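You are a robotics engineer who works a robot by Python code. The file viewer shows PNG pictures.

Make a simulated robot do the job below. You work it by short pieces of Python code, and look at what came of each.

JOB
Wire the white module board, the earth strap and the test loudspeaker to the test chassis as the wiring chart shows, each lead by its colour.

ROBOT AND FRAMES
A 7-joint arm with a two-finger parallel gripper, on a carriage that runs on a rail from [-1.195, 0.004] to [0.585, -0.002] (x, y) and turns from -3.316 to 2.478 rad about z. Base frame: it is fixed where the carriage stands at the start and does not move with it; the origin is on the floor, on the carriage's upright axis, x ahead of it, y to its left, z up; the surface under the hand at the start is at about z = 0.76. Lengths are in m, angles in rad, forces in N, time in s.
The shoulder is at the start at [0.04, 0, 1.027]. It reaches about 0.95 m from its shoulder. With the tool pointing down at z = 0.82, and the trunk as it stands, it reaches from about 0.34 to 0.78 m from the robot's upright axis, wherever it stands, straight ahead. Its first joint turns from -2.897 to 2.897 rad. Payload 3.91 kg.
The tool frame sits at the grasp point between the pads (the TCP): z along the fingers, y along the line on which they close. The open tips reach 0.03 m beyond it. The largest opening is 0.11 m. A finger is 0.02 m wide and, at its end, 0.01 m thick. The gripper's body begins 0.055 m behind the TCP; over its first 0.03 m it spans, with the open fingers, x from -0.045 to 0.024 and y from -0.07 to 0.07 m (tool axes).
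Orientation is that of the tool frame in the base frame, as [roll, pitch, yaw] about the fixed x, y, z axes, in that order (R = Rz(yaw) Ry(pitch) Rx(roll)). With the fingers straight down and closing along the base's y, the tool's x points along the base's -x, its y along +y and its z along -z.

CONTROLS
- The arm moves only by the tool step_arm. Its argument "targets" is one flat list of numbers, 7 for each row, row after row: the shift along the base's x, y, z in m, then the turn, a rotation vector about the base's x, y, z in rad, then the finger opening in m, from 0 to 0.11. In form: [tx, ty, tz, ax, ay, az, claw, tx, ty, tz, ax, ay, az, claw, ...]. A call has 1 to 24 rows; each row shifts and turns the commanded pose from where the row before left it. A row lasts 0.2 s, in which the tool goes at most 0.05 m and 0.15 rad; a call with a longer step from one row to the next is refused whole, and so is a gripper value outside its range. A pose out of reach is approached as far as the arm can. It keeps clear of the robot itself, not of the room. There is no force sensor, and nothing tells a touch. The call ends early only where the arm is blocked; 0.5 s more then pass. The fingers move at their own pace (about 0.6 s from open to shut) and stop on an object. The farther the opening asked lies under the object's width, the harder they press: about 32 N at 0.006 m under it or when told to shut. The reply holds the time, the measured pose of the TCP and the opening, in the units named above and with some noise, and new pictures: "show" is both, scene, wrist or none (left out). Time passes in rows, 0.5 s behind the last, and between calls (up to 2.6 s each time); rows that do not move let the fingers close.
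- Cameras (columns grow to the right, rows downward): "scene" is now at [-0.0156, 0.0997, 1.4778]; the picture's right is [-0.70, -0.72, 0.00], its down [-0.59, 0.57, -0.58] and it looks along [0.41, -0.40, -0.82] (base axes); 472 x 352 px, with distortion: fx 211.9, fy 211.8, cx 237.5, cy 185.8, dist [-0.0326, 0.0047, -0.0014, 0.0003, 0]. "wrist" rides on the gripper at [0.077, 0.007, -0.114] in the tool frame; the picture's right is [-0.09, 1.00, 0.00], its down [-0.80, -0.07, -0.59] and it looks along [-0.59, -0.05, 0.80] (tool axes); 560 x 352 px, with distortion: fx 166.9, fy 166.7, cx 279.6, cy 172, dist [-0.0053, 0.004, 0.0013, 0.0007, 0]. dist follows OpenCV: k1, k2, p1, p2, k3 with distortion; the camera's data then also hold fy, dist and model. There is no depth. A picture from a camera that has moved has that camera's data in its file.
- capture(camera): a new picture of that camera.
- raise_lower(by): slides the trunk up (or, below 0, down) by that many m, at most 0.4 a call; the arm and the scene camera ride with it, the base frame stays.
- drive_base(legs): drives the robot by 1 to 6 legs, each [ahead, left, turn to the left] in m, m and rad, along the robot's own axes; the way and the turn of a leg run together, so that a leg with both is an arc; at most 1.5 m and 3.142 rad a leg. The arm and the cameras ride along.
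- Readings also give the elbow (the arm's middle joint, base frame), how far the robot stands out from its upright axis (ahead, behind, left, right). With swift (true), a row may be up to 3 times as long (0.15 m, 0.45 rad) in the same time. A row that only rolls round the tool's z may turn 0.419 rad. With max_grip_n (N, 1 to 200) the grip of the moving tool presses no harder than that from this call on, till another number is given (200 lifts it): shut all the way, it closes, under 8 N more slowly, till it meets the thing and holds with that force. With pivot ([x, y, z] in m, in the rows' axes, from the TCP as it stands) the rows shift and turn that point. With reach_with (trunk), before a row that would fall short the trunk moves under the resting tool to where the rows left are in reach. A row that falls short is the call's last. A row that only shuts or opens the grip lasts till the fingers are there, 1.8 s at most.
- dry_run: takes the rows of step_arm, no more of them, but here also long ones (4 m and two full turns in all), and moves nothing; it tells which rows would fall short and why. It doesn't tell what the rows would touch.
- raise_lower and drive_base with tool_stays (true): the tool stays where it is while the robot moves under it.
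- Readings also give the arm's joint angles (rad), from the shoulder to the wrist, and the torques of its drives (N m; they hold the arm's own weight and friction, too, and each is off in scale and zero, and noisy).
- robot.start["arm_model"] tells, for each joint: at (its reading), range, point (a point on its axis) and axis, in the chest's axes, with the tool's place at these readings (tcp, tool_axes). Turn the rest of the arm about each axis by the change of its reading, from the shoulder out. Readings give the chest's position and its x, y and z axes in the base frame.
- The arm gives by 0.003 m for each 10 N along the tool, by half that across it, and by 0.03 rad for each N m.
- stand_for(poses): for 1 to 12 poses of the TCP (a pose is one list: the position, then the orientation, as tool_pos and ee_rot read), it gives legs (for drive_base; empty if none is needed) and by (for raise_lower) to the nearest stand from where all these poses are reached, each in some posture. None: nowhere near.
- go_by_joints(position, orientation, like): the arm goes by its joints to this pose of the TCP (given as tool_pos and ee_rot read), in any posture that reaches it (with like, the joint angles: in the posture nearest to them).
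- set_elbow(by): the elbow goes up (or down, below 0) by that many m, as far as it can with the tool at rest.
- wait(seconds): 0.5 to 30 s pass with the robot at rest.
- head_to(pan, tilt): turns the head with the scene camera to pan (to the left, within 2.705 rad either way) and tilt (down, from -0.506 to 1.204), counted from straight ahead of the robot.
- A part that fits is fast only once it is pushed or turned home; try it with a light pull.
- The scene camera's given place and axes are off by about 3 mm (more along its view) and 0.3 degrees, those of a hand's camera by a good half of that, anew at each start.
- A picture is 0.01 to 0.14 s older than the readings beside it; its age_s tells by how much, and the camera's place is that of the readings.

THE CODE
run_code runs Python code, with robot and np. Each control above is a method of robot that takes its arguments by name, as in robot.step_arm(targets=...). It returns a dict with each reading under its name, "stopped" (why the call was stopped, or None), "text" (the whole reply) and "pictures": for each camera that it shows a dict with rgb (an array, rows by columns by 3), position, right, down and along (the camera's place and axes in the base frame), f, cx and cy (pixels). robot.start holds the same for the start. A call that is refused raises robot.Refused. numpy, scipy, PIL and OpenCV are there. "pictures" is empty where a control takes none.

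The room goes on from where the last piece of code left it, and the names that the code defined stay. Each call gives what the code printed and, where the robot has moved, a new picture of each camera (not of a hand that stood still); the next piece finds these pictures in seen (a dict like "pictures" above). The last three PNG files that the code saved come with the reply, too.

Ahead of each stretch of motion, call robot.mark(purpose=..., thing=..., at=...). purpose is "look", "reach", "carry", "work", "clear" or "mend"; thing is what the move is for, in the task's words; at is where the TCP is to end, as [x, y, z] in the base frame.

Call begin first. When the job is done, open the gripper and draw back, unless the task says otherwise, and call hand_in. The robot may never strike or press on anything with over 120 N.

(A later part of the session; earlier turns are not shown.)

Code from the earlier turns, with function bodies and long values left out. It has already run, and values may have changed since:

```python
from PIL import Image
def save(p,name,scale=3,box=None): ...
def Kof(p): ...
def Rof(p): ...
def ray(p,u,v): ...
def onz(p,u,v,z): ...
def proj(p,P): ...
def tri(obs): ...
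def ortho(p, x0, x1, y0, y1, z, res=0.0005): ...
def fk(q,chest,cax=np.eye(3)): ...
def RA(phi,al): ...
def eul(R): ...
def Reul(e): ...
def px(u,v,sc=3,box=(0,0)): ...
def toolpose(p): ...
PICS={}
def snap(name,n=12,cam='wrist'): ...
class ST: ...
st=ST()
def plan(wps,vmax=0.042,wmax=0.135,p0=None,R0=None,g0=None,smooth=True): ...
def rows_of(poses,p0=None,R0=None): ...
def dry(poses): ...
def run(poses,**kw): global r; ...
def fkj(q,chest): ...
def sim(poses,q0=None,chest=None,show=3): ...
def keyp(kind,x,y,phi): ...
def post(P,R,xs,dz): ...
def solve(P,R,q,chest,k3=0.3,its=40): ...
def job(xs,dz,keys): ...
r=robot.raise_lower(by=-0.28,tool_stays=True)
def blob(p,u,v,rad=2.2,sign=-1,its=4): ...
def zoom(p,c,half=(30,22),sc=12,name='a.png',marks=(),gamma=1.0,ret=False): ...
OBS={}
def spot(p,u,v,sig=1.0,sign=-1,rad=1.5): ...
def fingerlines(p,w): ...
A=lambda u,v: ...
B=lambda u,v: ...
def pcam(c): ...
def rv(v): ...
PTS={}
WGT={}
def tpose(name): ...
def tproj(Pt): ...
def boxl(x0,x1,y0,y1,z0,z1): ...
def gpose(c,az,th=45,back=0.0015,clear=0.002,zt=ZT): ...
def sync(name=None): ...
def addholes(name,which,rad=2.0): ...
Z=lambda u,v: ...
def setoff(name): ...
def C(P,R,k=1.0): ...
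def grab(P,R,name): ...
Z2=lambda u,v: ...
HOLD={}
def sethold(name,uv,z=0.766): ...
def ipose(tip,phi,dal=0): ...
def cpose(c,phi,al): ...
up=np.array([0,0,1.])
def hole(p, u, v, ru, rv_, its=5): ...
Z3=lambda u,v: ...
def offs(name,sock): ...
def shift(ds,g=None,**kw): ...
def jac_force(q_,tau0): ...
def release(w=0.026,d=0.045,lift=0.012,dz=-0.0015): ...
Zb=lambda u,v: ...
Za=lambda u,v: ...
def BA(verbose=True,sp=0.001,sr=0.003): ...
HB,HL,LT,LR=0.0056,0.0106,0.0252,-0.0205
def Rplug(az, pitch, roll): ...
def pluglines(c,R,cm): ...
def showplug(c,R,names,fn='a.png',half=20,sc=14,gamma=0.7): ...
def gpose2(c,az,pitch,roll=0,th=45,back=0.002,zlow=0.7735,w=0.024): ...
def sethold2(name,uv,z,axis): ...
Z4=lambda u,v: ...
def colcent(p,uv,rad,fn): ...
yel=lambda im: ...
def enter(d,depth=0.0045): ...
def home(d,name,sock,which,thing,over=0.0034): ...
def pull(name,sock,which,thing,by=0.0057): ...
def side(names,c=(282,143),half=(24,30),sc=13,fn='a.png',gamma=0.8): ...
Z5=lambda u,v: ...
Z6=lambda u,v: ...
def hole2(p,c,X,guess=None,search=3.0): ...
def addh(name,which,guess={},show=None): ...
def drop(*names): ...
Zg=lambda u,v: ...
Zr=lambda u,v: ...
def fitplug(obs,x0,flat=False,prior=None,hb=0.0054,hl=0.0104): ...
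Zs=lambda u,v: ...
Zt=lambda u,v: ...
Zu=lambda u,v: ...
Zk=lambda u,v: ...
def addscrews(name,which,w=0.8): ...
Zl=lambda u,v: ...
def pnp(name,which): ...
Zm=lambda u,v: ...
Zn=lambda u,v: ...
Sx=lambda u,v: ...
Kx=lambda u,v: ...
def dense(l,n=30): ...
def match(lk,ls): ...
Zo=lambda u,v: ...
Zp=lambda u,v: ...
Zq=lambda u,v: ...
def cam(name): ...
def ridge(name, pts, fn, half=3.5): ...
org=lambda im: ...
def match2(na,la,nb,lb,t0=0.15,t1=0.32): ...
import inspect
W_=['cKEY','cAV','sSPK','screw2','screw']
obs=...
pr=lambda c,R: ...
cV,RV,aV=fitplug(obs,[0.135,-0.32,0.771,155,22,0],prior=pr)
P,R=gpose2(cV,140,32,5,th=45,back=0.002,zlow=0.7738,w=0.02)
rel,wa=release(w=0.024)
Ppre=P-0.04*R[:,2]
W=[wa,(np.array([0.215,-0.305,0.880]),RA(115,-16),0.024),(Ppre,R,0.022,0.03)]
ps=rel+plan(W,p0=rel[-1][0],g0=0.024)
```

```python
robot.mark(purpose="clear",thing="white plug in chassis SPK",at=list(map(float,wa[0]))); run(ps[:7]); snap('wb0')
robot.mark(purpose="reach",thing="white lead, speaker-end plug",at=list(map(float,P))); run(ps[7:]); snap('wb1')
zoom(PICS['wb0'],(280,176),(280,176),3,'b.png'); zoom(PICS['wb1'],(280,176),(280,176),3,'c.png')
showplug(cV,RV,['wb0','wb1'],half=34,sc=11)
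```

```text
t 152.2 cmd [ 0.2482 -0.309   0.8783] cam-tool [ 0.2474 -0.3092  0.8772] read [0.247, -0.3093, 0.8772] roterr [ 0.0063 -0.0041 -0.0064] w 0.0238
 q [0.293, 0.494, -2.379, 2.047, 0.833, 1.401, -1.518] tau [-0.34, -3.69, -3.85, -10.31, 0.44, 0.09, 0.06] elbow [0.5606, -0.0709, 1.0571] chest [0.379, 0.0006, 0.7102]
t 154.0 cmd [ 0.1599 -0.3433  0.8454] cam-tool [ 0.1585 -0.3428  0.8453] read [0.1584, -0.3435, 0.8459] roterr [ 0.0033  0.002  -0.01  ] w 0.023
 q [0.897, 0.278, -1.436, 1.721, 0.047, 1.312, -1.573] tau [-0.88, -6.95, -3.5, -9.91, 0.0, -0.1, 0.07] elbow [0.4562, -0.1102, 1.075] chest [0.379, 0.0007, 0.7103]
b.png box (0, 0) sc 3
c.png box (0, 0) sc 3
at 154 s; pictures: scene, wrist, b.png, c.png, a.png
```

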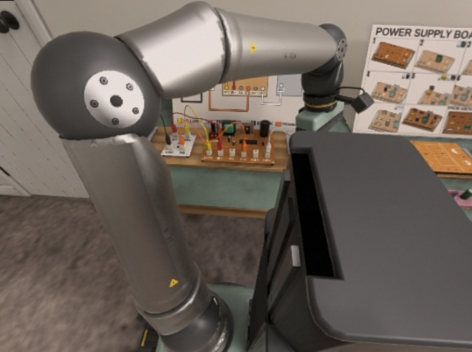

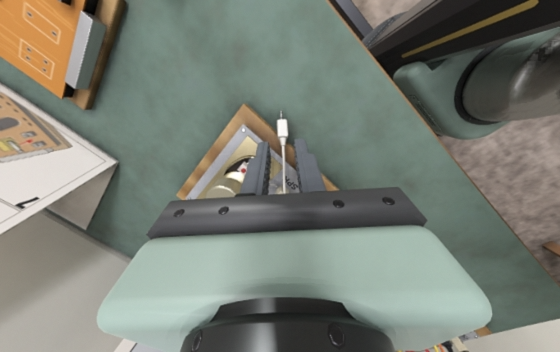

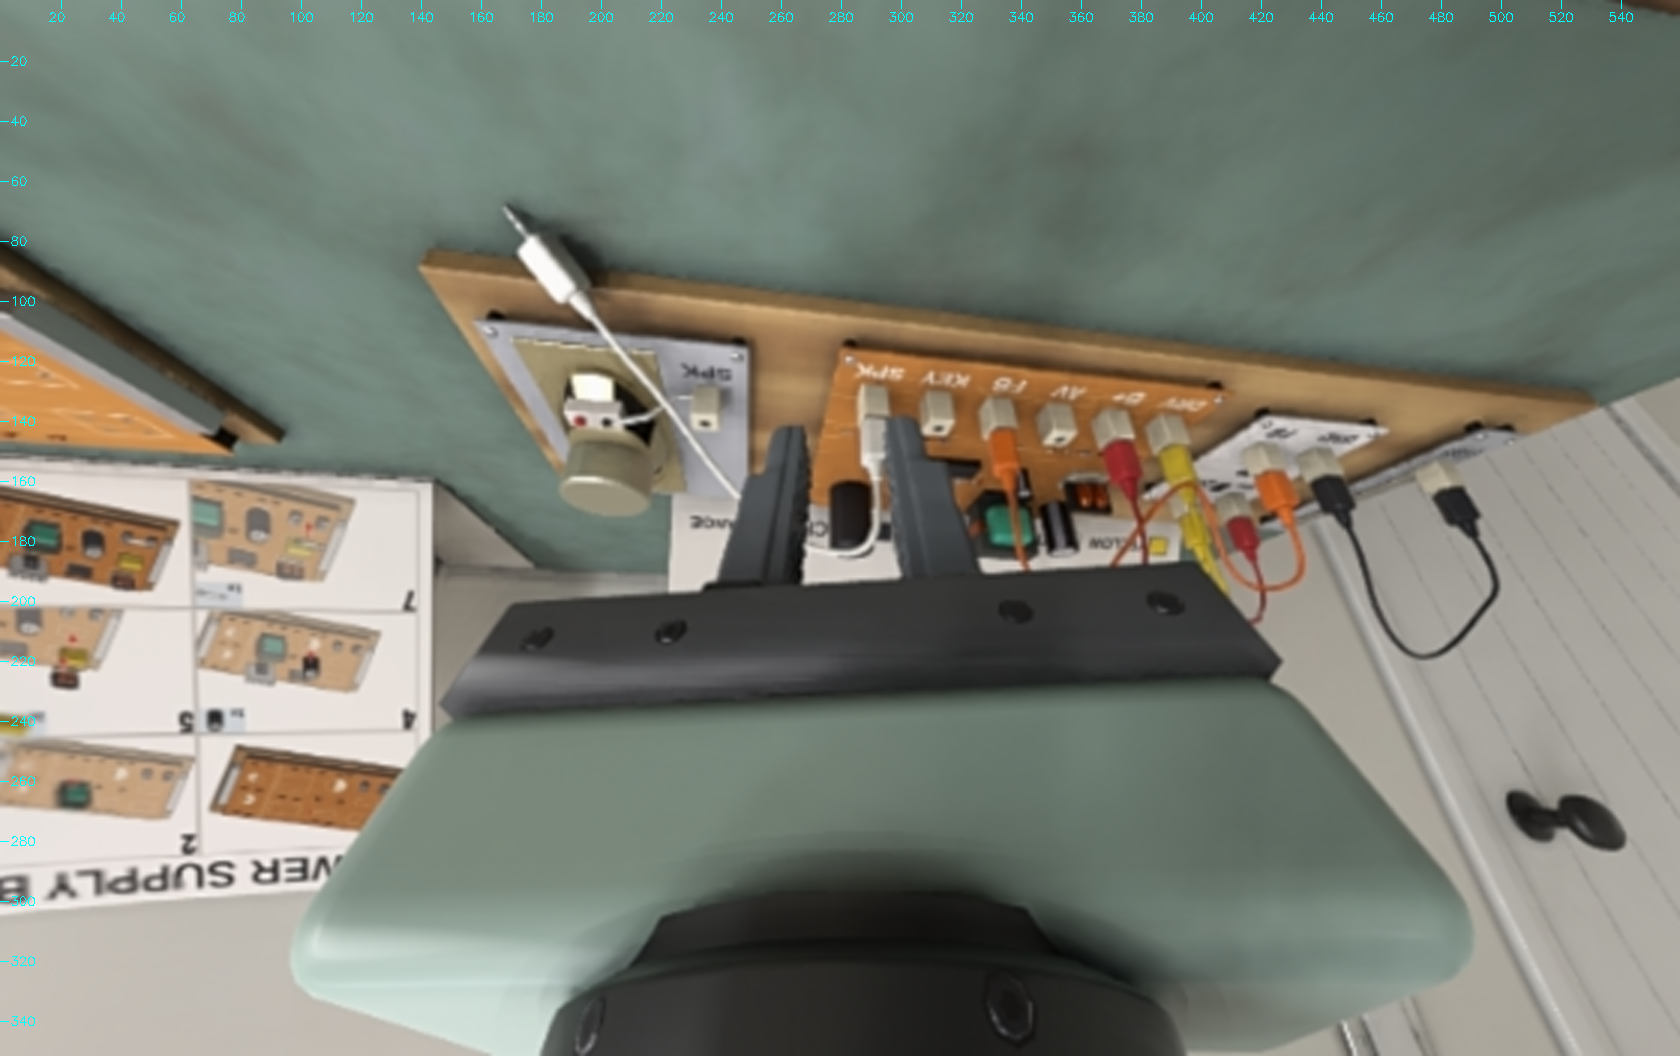

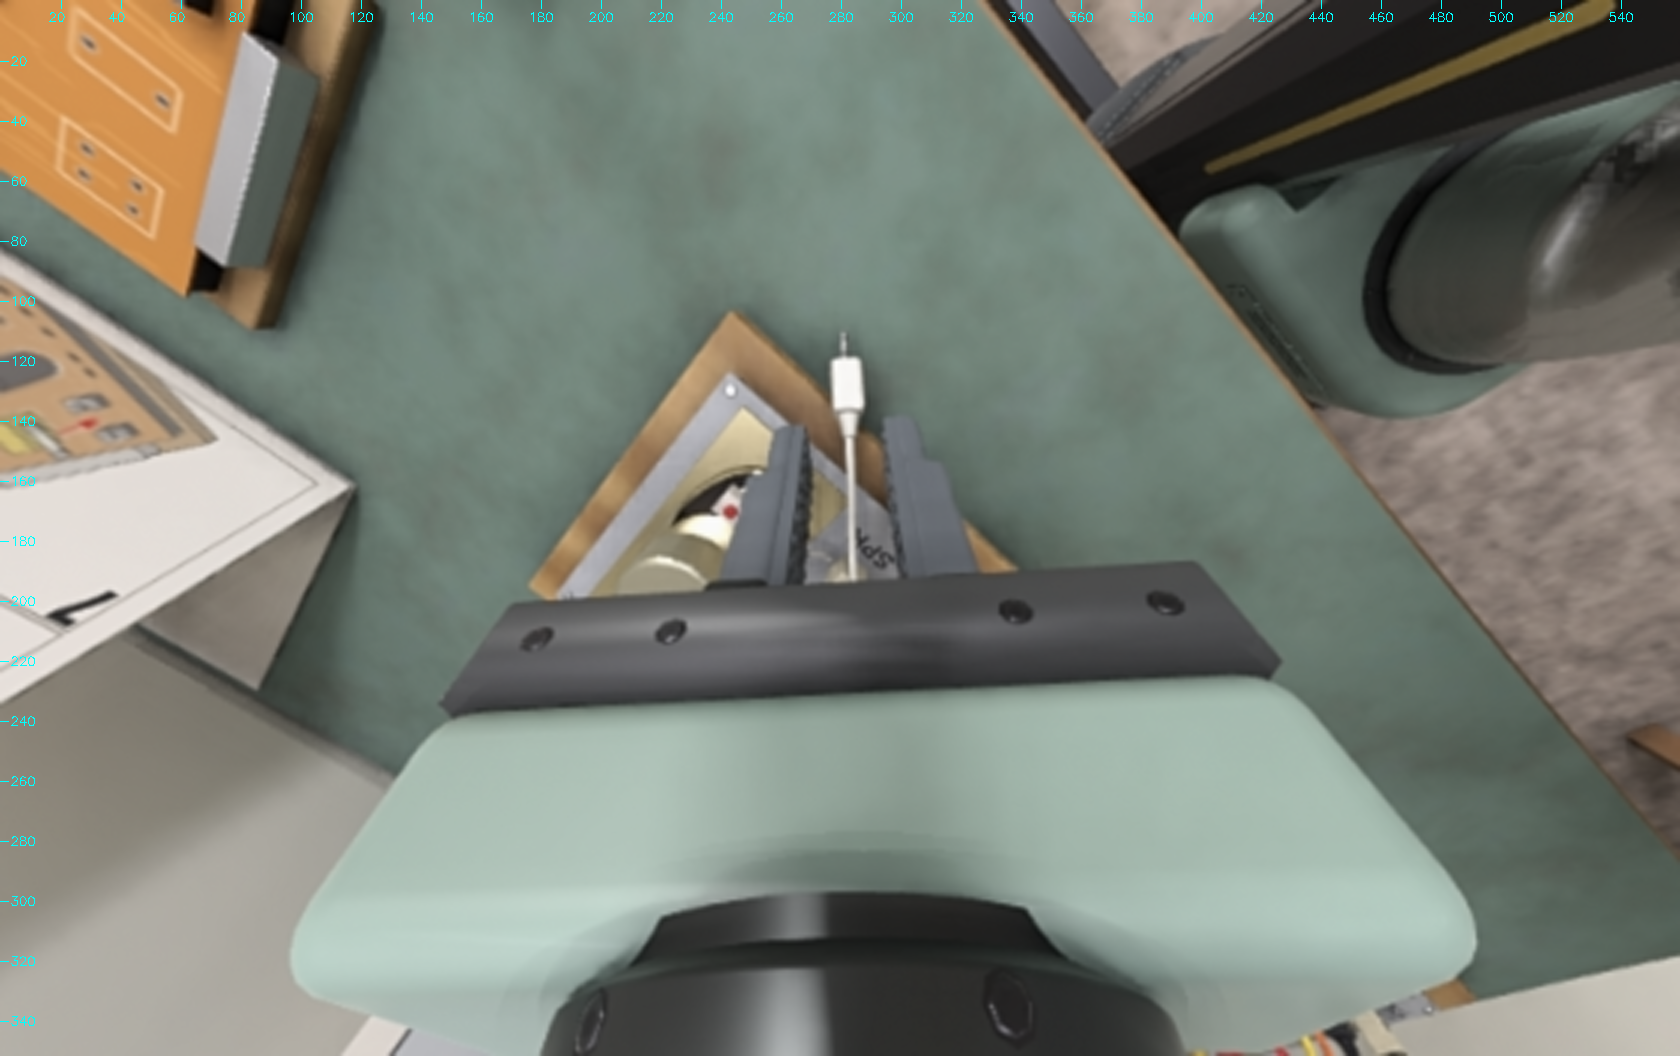

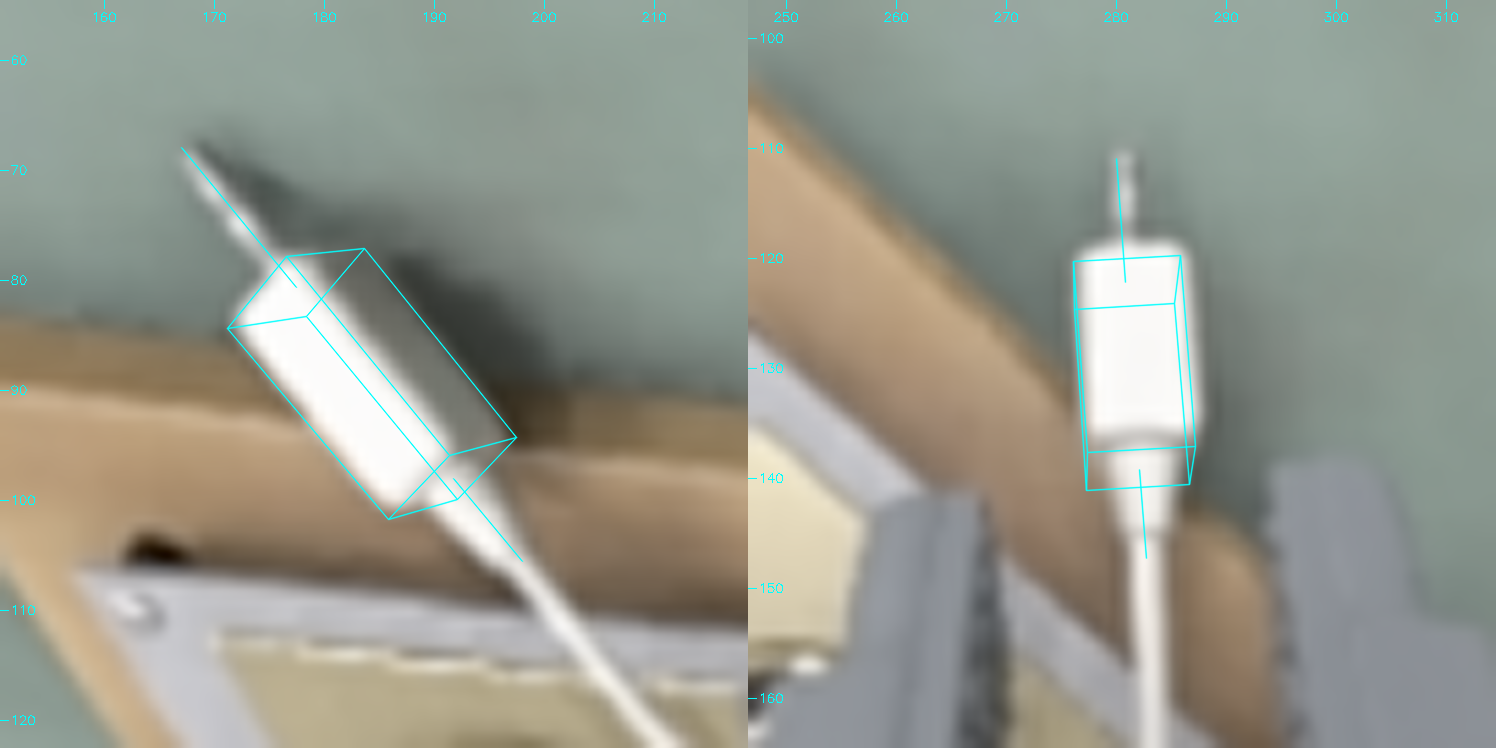

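```python
addh('wb0',['cKEY','cAV','sSPK']); addscrews('wb0',['screw2','ss1','ss2']); addscrews('wb1',['ss1'])
print([(k,v) for k,v in OBS.items() if k[1]=='bc2'])
Image.fromarray(np.hstack([zoom(PICS[a],proj(cam(a),PTS['bc2'])[0],(14,14),14,gamma=0.7,ret=True,marks=[proj(cam(a),PTS['bc2'])[0]]) for a in ['wa6','wb0','wb1']])).save('b.png')
Image.fromarray(np.hstack([zoom(PICS[a],c_,(24,24),16,gamma=1.3,ret=True) for a,c_ in [('wb0',(183,87)),('wb1',(282,128))]])).save('a.png')
```

```text
wb0 cKEY [-0.2  0.5] q89; cAV [-0.2  0.6] q57; sSPK [-0.2  0.4] q103
screw2 [-0.3  0.2]
ss1 [-0.7 -0.6]
ss2 [-1.  -1.7]
ss1 [-0.8 -0.3]
[(('r2a', 'bc2'), (194.75, 55.75)), (('w1', 'bc2'), (316, 88.3)), (('r1g', 'bc2'), (15.125, 86.375)), (('r2b', 'bc2'), (173.2, 95.0)), (('r2c', 'bc2'), (158.08333333333334, 93.25))]
at 154 s; pictures: b.png, a.png
```

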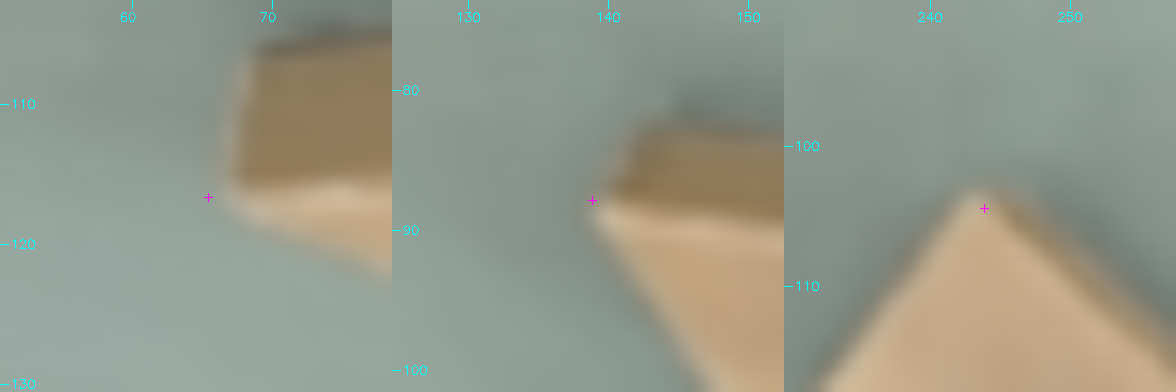

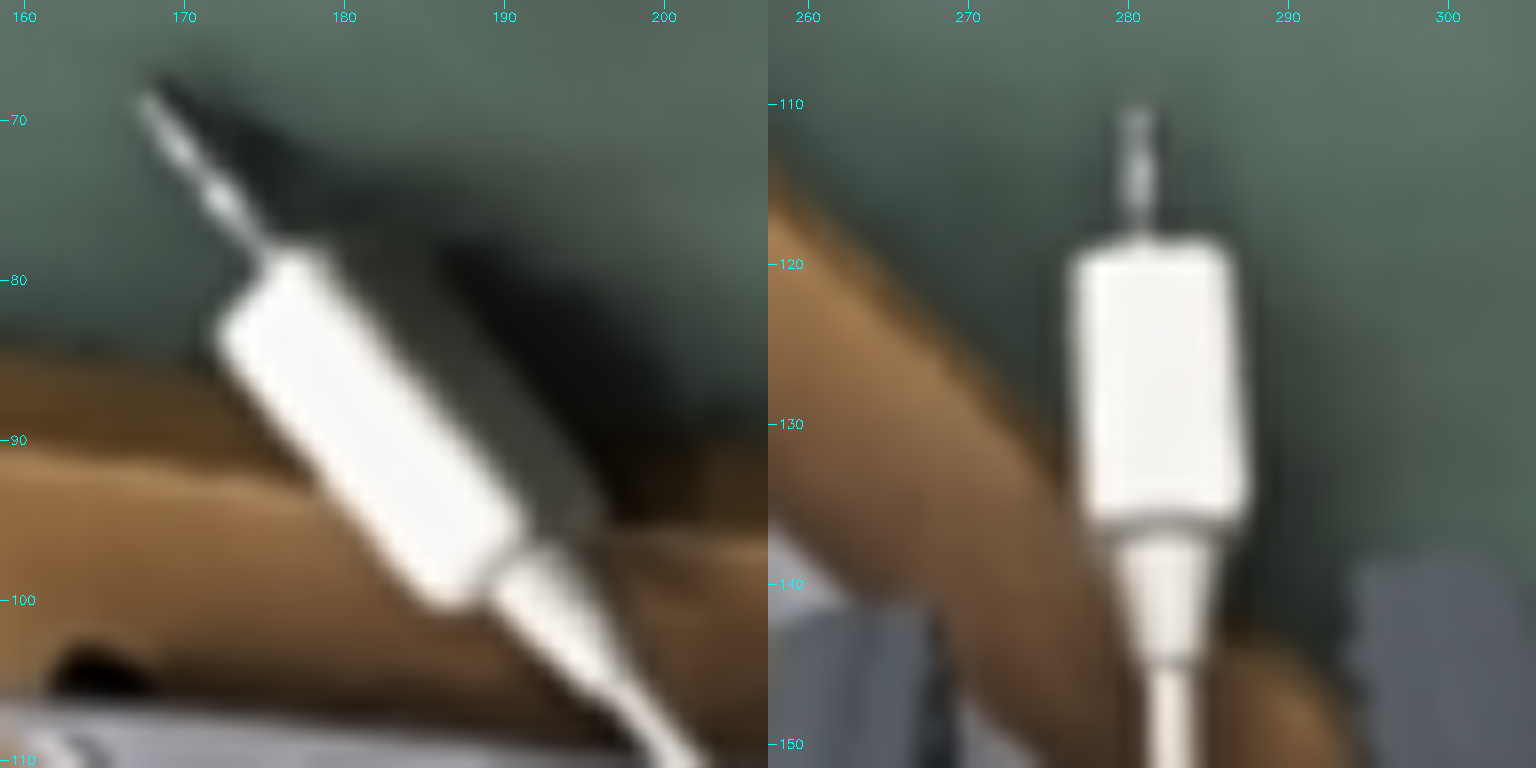

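```python
for a,uv in [('wa6',(66.6,116.8)),('wb0',(138.8,88.4)),('wb1',(243.2,103.0))]:
    OBS[a,'bc2']=uv; WGT[a,'bc2']=0.6
BA(False); setoff('wb1'); print(PTS['bc2'],PTS['ss1'],PTS['ss2'],PTS['sSPK'])
obs={'wb0':[('tip',(168.2,67.6)),('rel',(196.8,105.2)),('frt',(177.2,77.6)),('flt',(171.7,83.2)),('brt',(191.6,95.6)),('blt',(186.2,101.2))],
     'wb1':[('tip',(280.6,110.0)),('rel',(282.8,145.0)),('flt',(276.3,119.3)),('frt',(286.3,118.5)),('blt',(277.2,136.6)),('brt',(287.6,136.0))],
     'wa6':[('tip',(73.7,84.6)),('rel',(138,126.7))]}
cV,RV,aV=fitplug(obs,[*cV,*aV],prior=pr)
showplug(cV,RV,['wa6','wb0','wb1'],half=30,sc=9)
# board's top edge near the plug
c0=cam('wb0');c1=cam('wb1')
print(onz(c0,178,92.8,0.7718),onz(c0,203,95.6,0.7718),onz(c1,270,126.5,0.7718),onz(c1,275,131.5,0.7718))
```

```text
off [-0.6  0.2 -0.3] [ 3.   1.4 -9.7]
[ 0.0909 -0.3429  0.7708] [ 0.1091 -0.3626  0.7806] [ 0.2089 -0.3629  0.7799] [ 0.1958 -0.3906  0.7987]
plug [ 0.1432 -0.3338  0.7741] az,pitch,roll [139.5  33.6  10. ] sd [0.2 0.3 0.3 0.8 0.7 2.9] cost 12.6 tip [ 0.1272 -0.3201  0.7602] lowest corner 0.7629
[ 0.1328 -0.342   0.7718] [ 0.1604 -0.3418  0.7718] [ 0.1304 -0.3411  0.7718] [ 0.1387 -0.3415  0.7718]
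at 154 s; pictures: a.png
```

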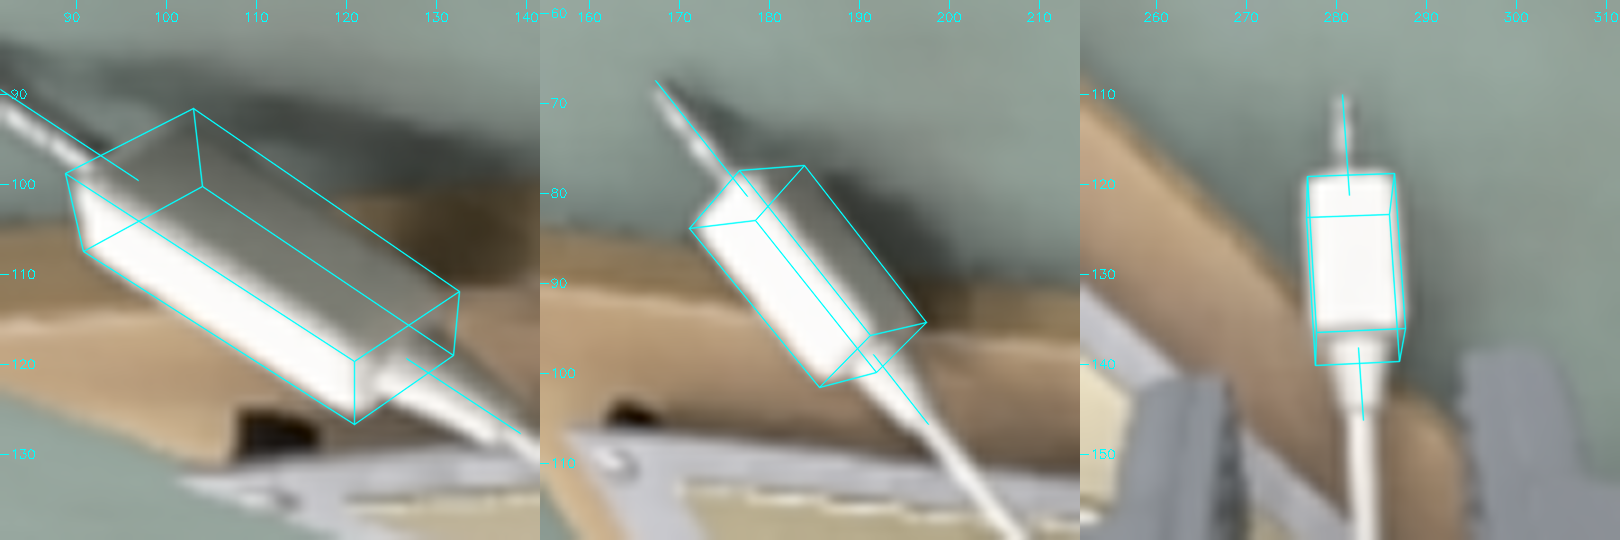

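```python
c0=cam('wb0')
print('plate edge',onz(c0,165,107.3,0.7795),onz(c0,205,110.8,0.7795),onz(cam('wb1'),255,135.2,0.7795))
Rg=Rplug(139.5,33.4,9)@RA(0,45)
for x0,z0 in [(-0.003,0.0295),(-0.002,0.030),(-0.002,0.029)]:
    Pg=cV-Rg@np.array([x0,0,z0]); print(x0,z0,Pg)
    for w in (0.0192,0.012):
        T=np.array([[sx*0.01,sy*(w/2+t_),0.03] for sy in(1,-1) for t_ in (0,0.01) for sx in(-1,)])@Rg.T+Pg
        print(w,np.round(T,4).tolist())
```

```text
plate edge [ 0.1136 -0.3595  0.7795] [ 0.1602 -0.3584  0.7795] [ 0.1239 -0.3591  0.7795]
-0.003 0.0295 [ 0.1479 -0.3331  0.8034]
0.0192 [[0.1545, -0.3321, 0.771], [0.1616, -0.3251, 0.7697], [0.141, -0.3454, 0.7735], [0.1339, -0.3524, 0.7748]]
0.012 [[0.152, -0.3346, 0.7715], [0.1591, -0.3276, 0.7702], [0.1435, -0.3429, 0.7731], [0.1364, -0.3499, 0.7744]]
-0.002 0.03 [ 0.1487 -0.3338  0.8037]
0.0192 [[0.1553, -0.3328, 0.7713], [0.1624, -0.3259, 0.77], [0.1417, -0.3462, 0.7738], [0.1347, -0.3531, 0.7751]]
0.012 [[0.1528, -0.3353, 0.7718], [0.1598, -0.3284, 0.7705], [0.1443, -0.3437, 0.7734], [0.1372, -0.3506, 0.7747]]
-0.002 0.029 [ 0.1485 -0.3338  0.8027]
0.0192 [[0.1551, -0.3328, 0.7703], [0.1622, -0.3258, 0.769], [0.1415, -0.3461, 0.7729], [0.1345, -0.3531, 0.7742]]
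0.012 [[0.1525, -0.3353, 0.7708], [0.1596, -0.3283, 0.7695], [0.1441, -0.3436, 0.7724], [0.137, -0.3506, 0.7737]]
at 154 s; pictures: none, as the robot has not moved
```

```python
Pg=cV-Rg@np.array([-0.0025,0,0.0293])
robot.mark(purpose="reach",thing="white lead, speaker-end plug",at=list(map(float,Pg)))
Pc,Rc=C(Pg,Rg)
mid=Pc-0.018*Rc[:,2]
ps=plan([(mid,Rc,0.0185,0.014),(Pc,Rc,0.0185,0.008)])
ps=[(p_,R_,0.0185) for p_,R_,g_ in ps]
run(ps); snap('wb2'); addscrews('wb2',['ss1'])
uv=proj(cam('wb2'),PTS['bc2'])[0]; print(uv)
zoom(PICS['wb2'],uv,(14,14),14,'b.png',marks=[uv],gamma=0.7)
showplug(cV,RV,['wb2'],half=30,sc=14)
t,R=tpose('wb2'); print(R.T@(cV-t), R.T@RV[:,0])
```

```text
t 155.3 cmd [ 0.1488 -0.3336  0.8034] cam-tool [ 0.1466 -0.333   0.8026] read [0.147, -0.3335, 0.8028] roterr [ 0.0029  0.0034 -0.0052] w 0.0189
 q [0.88, 0.251, -1.452, 1.859, 0.051, 1.127, -1.536] tau [-1.04, -6.52, -3.34, -10.27, -0.05, -0.12, 0.01] elbow [0.4524, -0.0992, 1.076] chest [0.379, 0.0006, 0.7103]
ss1 [-0.5 -1.7]
[235.966  123.2314]
b.png box (222, 109) sc 14
[-0.0038  0.0008  0.0284] [0.7043 0.005  0.7099]
at 155 s; pictures: scene, wrist, b.png, a.png
```

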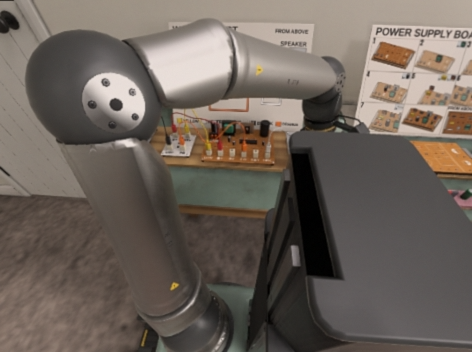

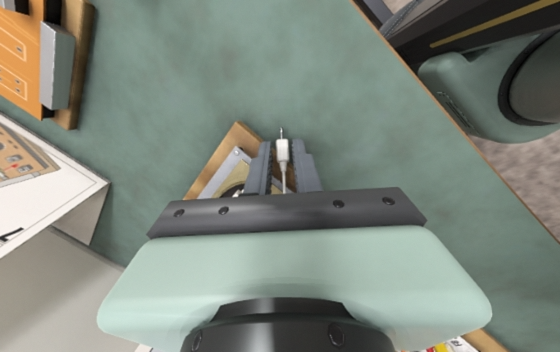

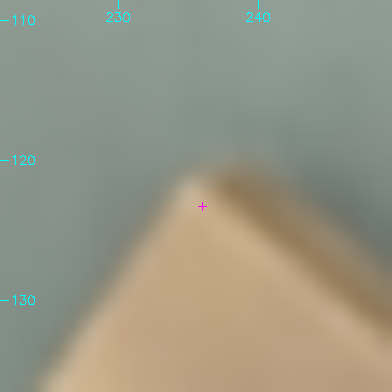

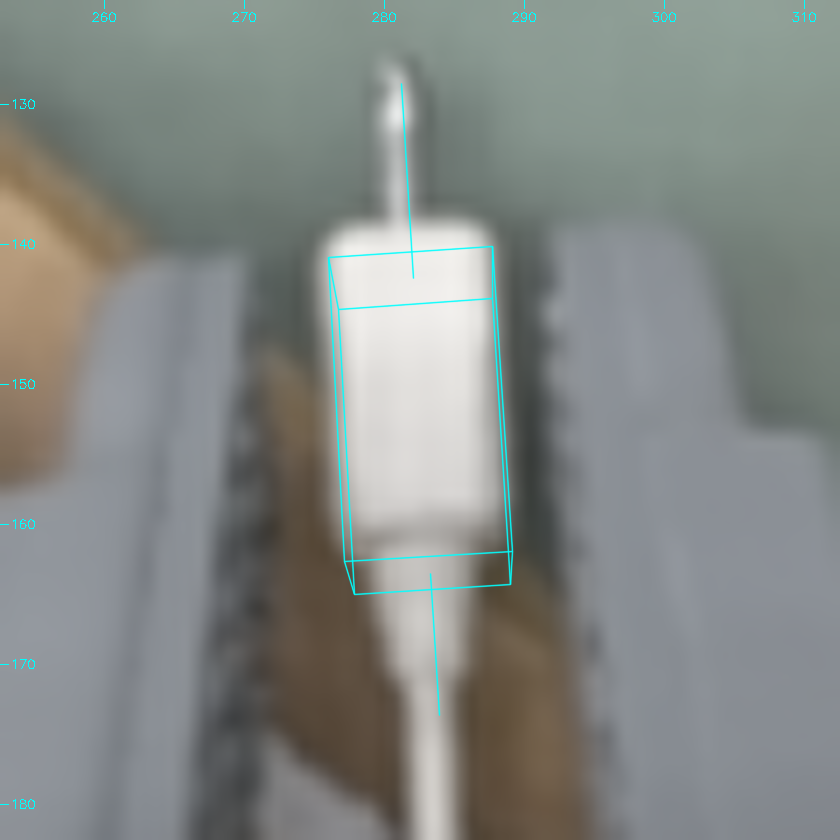

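```python
OBS['wb2','bc2']=(235.4,121.3); WGT['wb2','bc2']=0.6
run([(st.p.copy(),st.R.copy(),0.0)]); snap('wb3'); addscrews('wb3',['ss1'])
uv=proj(cam('wb3'),PTS['bc2'])[0]; print(uv)
zoom(PICS['wb3'],uv,(14,14),14,'b.png',marks=[uv],gamma=0.7)
side(['wb2','wb3'],c=(282,148),gamma=0.9)
```

```text
t 155.9 cmd [ 0.1488 -0.3336  0.8034] cam-tool [ 0.1467 -0.333   0.8029] read [0.1471, -0.3334, 0.803] roterr [ 0.0029  0.0035 -0.0049] w 0.0105
 q [0.88, 0.25, -1.454, 1.859, 0.051, 1.127, -1.536] tau [-0.51, -5.76, -2.53, -10.53, 0.04, -0.18, 0.02] elbow [0.4495, -0.0983, 1.0784] chest [0.379, 0.0007, 0.7103]
ss1 [-0.4 -1.5]
[236.0123 123.0957]
b.png box (222, 109) sc 14
at 156 s; pictures: scene, wrist, b.png, a.png
```

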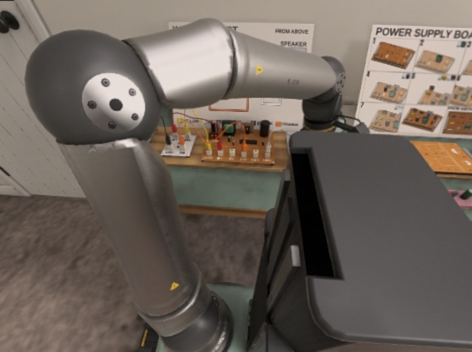

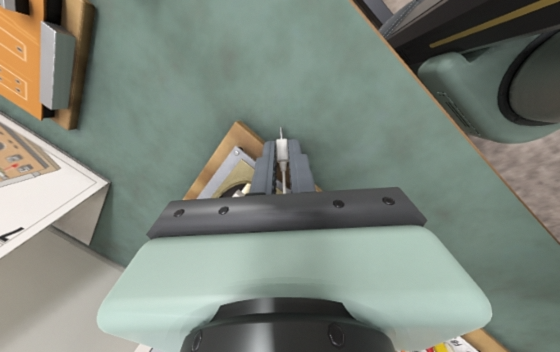

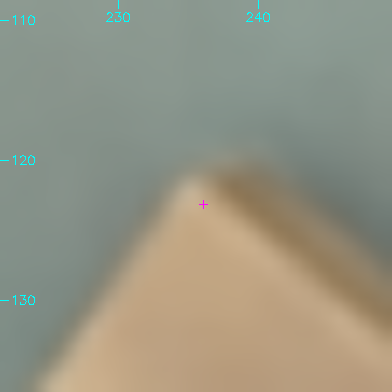

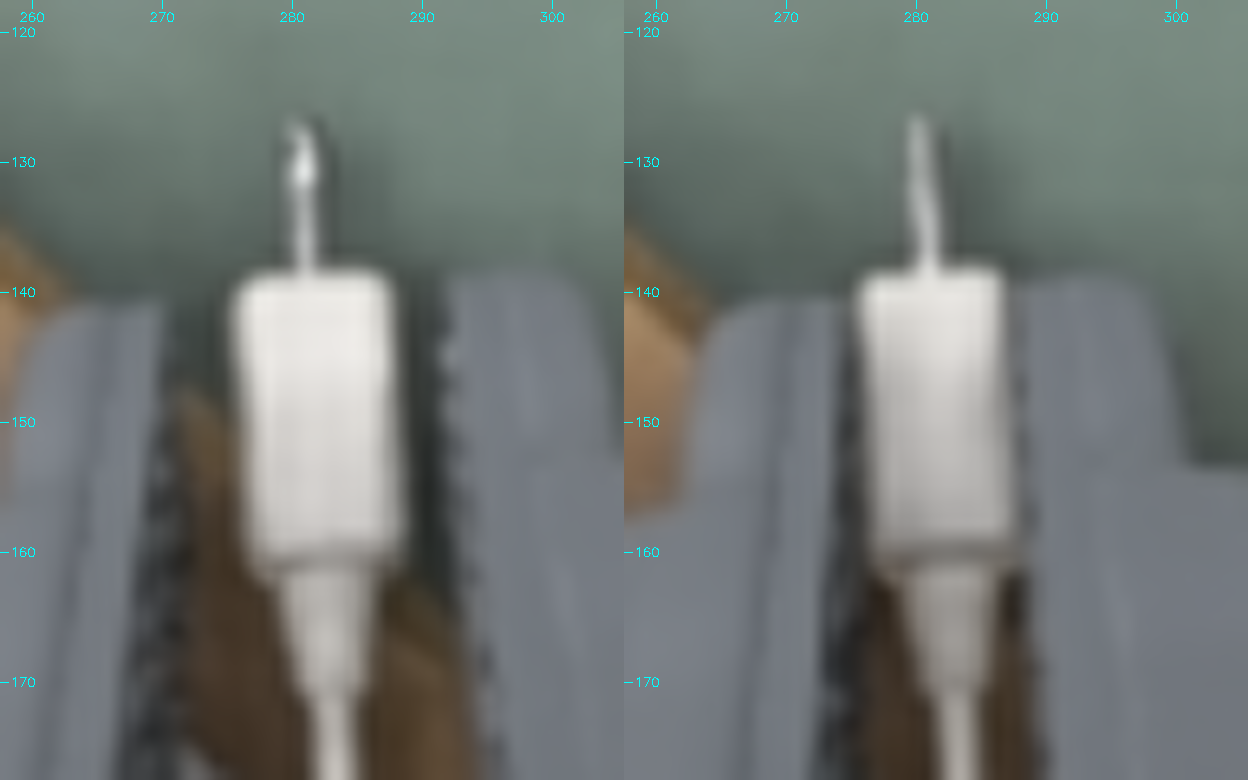

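```python
OBS['wb3','bc2']=(235.4,121.2); WGT['wb3','bc2']=0.6
BA(False); setoff('wb3')
obs['wb2']=[('tip',(280.7,126.5)),('rel',(283.2,170.8)),('flt',(276.0,139.0)),('frt',(287.3,138.2)),('blt',(277.0,160.6)),('brt',(288.5,159.9))]
cV,RV,aV=fitplug(obs,[*cV,*aV],prior=pr)
tipW=cV+RV[:,0]*LT
t,R=tpose('wb2'); print('tool frame centre',R.T@(cV-t),'tip',R.T@(tipW-t),'axis',R.T@RV[:,0])
sethold2('wb3',(280.4,126.2),tipW[2],RV[:,0])
# tip by triangulation only
print(tri([(cam('wa6'),73.7,84.6),(cam('wb0'),168.2,67.6),(cam('wb1'),280.6,110.0),(cam('wb2'),280.7,126.5)]))
# bench height near here from board corner's foot
print(tri([(cam('wa6'),68.6,105.8),(cam('wb0'),142.2,82.6)]), PTS['bc2'])
```

```text
off [-1.3 -0.1 -0.4] [ 2.7  3.3 -4.5]
plug [ 0.1428 -0.3337  0.7739] az,pitch,roll [139.4  33.4  10.6] sd [0.2 0.2 0.3 0.7 0.7 2.5] cost 15.9 tip [ 0.1268 -0.32    0.76  ] lowest corner 0.7626
tool frame centre [-0.0024  0.0005  0.0292] tip [0.0154 0.0007 0.047 ] axis [0.7064 0.0064 0.7078]
hold {'tip': array([0.0159, 0.0003, 0.0474]), 'ax': array([0.7064, 0.    , 0.7078]), 'uv': array([280.4, 126.2]), 'th': np.float64(45.053667023458374)} relief px [[283.3221 171.2964]]
(array([ 0.1269, -0.3202,  0.7599]), [array([-0. , -0.5]), array([-0.8, -0.2]), array([0.1, 0.1]), array([0.1, 0.5])])
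(array([ 0.0905, -0.3434,  0.7602]), [array([0.3, 0.2]), array([-0.1, -0.2])]) [ 0.0904 -0.3428  0.7705]
at 156 s; pictures: none, as the robot has not moved
```

```python
sethold2('wb3',(280.4,126.2),0.7604,RV[:,0])
S=PTS['sSPK']; print(S)
t0,R0=tpose('wb3'); c0=t0+R0@(HOLD['tip']-0.025*HOLD['ax']); print(c0)
g=0.0
P1,R1=cpose(c0+[0.002,-0.001,0.022],136,3)
W=[(*C(P1,R1),g,0.018),
   (*C(*cpose([0.163,-0.353,0.828],125,-25)),g),
   (*C(*cpose([0.186,-0.380,0.838],117,-41)),g,0.02),
   (*C(*ipose(S+0.007*up,115)),g,0.012)]
ps=plan(W); print(len(ps)); dry(ps); sim(ps)
for p_,R_,g_ in ps: print(np.round(p_+R_@HOLD['tip'],3), np.round(p_+R_@np.array([0.077,0.007,-0.114]),3))
```

```text
hold {'tip': array([0.016 , 0.0003, 0.047 ]), 'ax': array([0.7064, 0.    , 0.7078]), 'uv': array([280.4, 126.2]), 'th': np.float64(45.053667023458374)} relief px [[283.3295 171.4109]]
[ 0.1956 -0.3906  0.7986]
[ 0.1421 -0.3332  0.7742]
9
dry 9 every row is in reach
0 [ 1.15  0.19 -1.2   1.76  0.09  1.27 -1.59] dq 0.27 wrist [ 0.17 -0.34  1.02] elb [ 0.42 -0.09  1.08]
3 [ 1.6   0.09 -0.83  1.73  0.35  1.35 -1.61] dq 0.1 wrist [ 0.12 -0.29  1.05] elb [ 0.39 -0.06  1.09]
6 [ 1.81  0.01 -0.66  1.85  0.68  1.24 -1.62] dq 0.11 wrist [ 0.11 -0.25  1.02] elb [ 0.39 -0.03  1.09]
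8 [ 1.86 -0.02 -0.59  1.96  0.85  1.13 -1.67] dq 0.07 wrist [ 0.13 -0.24  1.  ] elb [ 0.39 -0.02  1.09]
[ 0.13  -0.321  0.775] [ 0.107 -0.279  0.94 ]
[ 0.135 -0.324  0.784] [ 0.095 -0.273  0.944]
[ 0.141 -0.329  0.791] [ 0.091 -0.262  0.942]
[ 0.148 -0.336  0.798] [ 0.091 -0.252  0.937]
[ 0.157 -0.343  0.803] [ 0.092 -0.244  0.929]
[ 0.166 -0.353  0.808] [ 0.099 -0.238  0.917]
[ 0.179 -0.369  0.812] [ 0.113 -0.239  0.905]
[ 0.189 -0.382  0.813] [ 0.126 -0.242  0.892]
[ 0.197 -0.391  0.806] [ 0.136 -0.246  0.876]
at 156 s; pictures: scene, wrist
```

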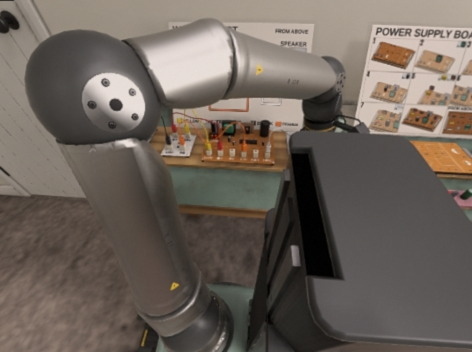

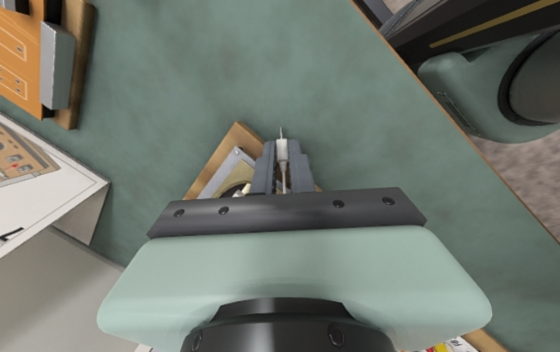

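```python
ps=plan(W,wmax=0.115)
robot.mark(purpose="carry",thing="white lead's plug to speaker SPK",at=list(map(float,ps[-1][0])))
run(ps); snap('wb4'); tau0=r['joint torques']
addh('wb4',['sSPK','cKEY','cAV'],show='b.png'); addscrews('wb4',['screw2','ss1','ss2']); BA(False); setoff('wb4'); d=offs('wb4','sSPK')
side(['wb3','wb4'],c=(282,136),gamma=0.7)
zoom(PICS['wb4'],(280,176),(280,176),3,'c.png')
```

```text
t 159.2 cmd [ 0.1873 -0.3708  0.8506] cam-tool [ 0.1862 -0.3719  0.8496] read [0.1857, -0.3721, 0.8493] roterr [ 0.0042  0.0045 -0.0026] w 0.0105
 q [0.785, 0.127, -1.761, 1.957, 0.965, 1.251, -1.759] tau [-0.35, -2.31, -1.43, -10.28, 0.65, 0.15, 0.04] elbow [0.421, -0.0556, 1.0845] chest [0.379, 0.0006, 0.7094]
wb4 sSPK [-0.5  0.7] q64; cKEY [-0.9  0.2] q58; cAV [-0.8 -0.1] q20
screw2 [-0.9  0.1]
ss1 [0. 2.]
ss2 [-0.8 -2.1]
off [-1.1 -0.3 -1.2] [ 4.7  2.  -2.9]
tip-socket mm [ 0.34 -0.13  6.07] along view 0.26 lateral 0.27 axis [ 0.0013  0.0021 -1.    ]
c.png box (0, 0) sc 3
at 159 s; pictures: scene, wrist, b.png, a.png, c.png
```

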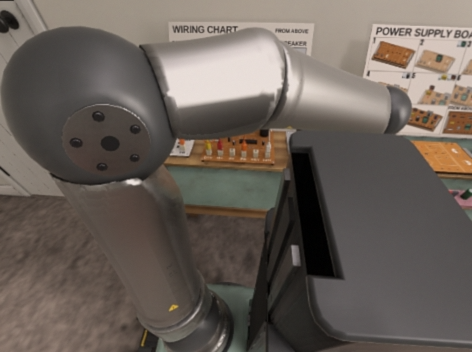

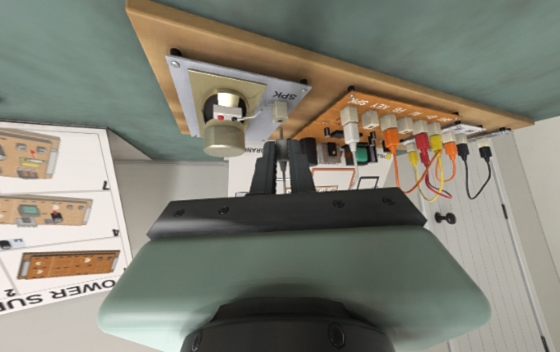

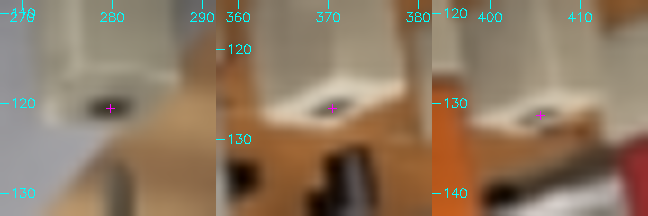

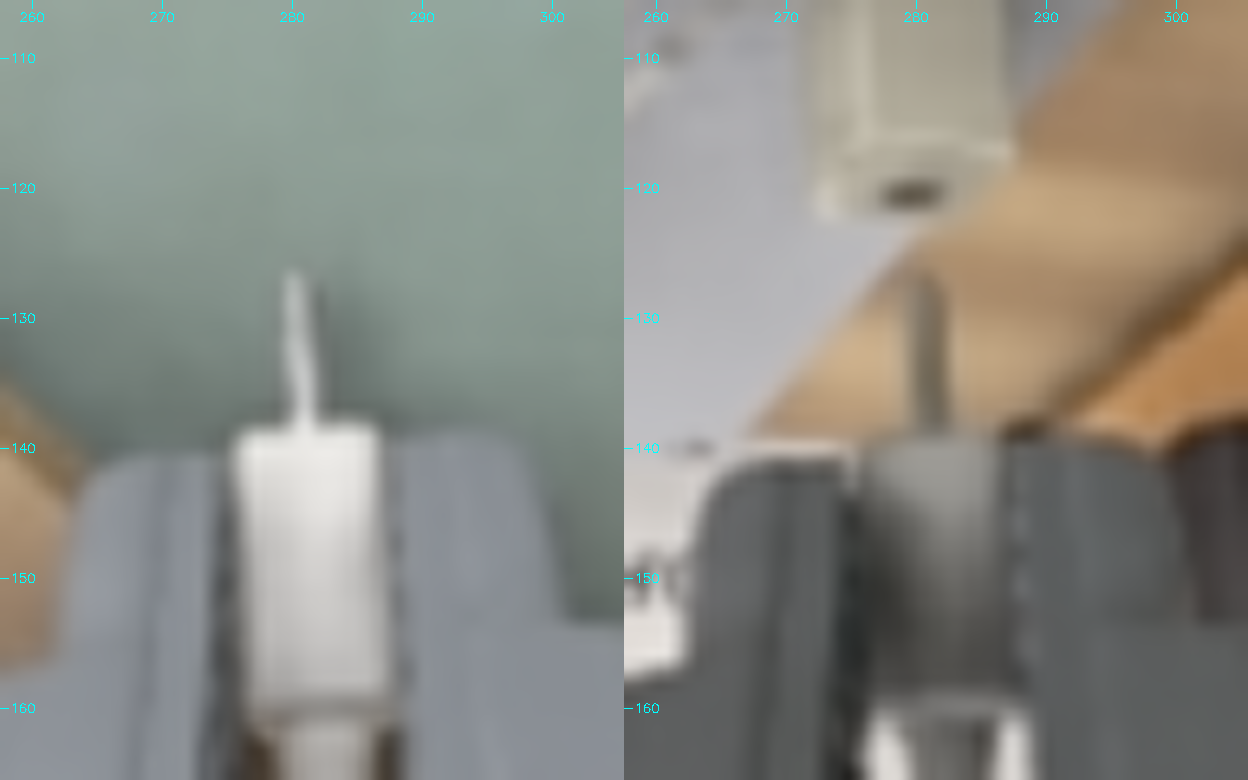

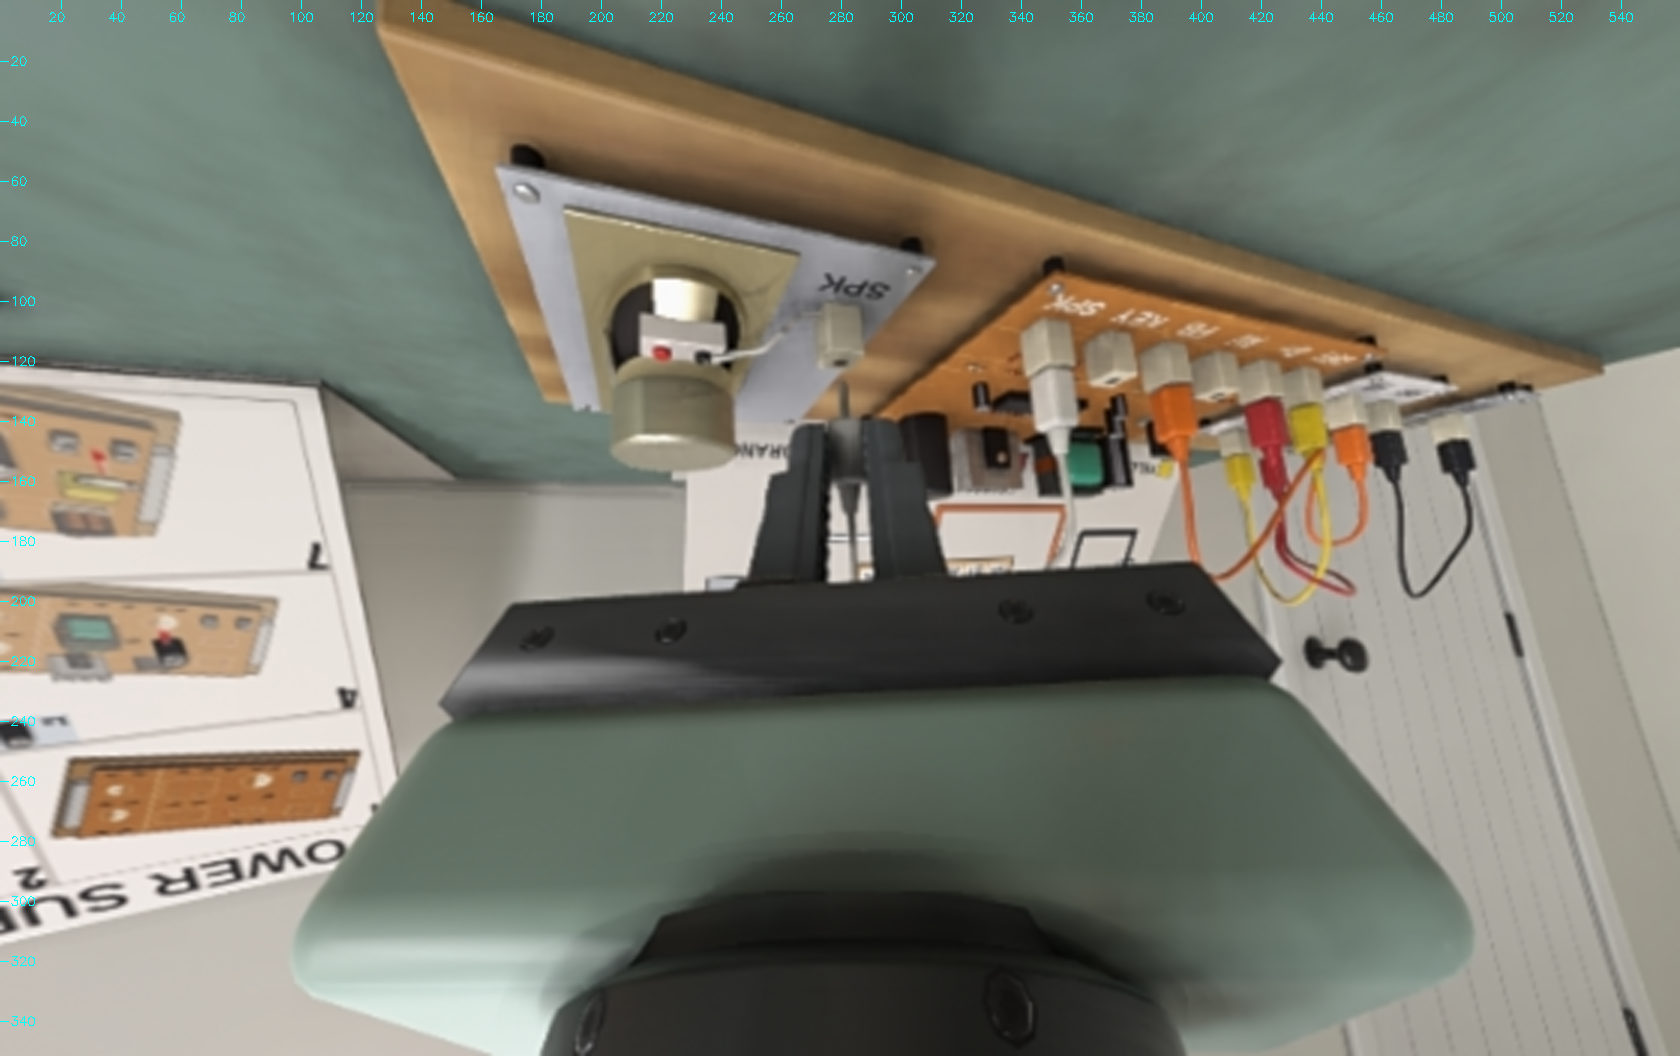

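```python
for n in ('ss1','ss2'): WGT['wb4',n]=2.5
BA(False); HOLD['tip']=HOLD['tip']+np.array([0,0.00035,0]); d=offs('wb4','sSPK')
robot.mark(purpose="work",thing="white plug into speaker SPK",at=list(map(float,st.p+[-d[0],-d[1],-d[2]-0.0145])))
enter(d,0.005); snap('wb5'); W_=['cKEY','screw2']
pnp('wb5',W_); d=offs('wb5','sSPK'); print(jac_force(r,tau0)); setoff('wb5')
side(['wb4','wb5'],c=(282,132),gamma=0.7)
```

```text
tip-socket mm [0.7  0.   6.05] along view 0.29 lateral 0.65 axis [ 0.0012  0.0021 -1.    ]
t 160.7 cmd [ 0.1866 -0.3708  0.8396] cam-tool [ 0.1861 -0.371   0.8383] read [0.1853, -0.372, 0.8387] roterr [ 0.0037  0.002  -0.0016] w 0.0104
 q [0.819, 0.089, -1.7, 1.977, 0.944, 1.203, -1.763] tau [-0.33, -2.36, -0.72, -8.92, 0.31, -0.05, 0.06] elbow [0.4144, -0.0453, 1.0865] chest [0.379, 0.0007, 0.7095]
wb5 cKEY [0.1 3. ] q28
screw2 [ 0.3 -0.4]
big wb5 screw2 [-0.1677  3.2927]
tip-socket mm [ 0.38  0.34 -7.79] along view -0.15 lateral 0.5 axis [-0.0015  0.0014 -1.    ]
[-0.478   0.1041  3.2025]
off [-0.5  0.1 -3.9] [ 4.1  4.9 -0.8]
at 161 s; pictures: scene, wrist, a.png
```

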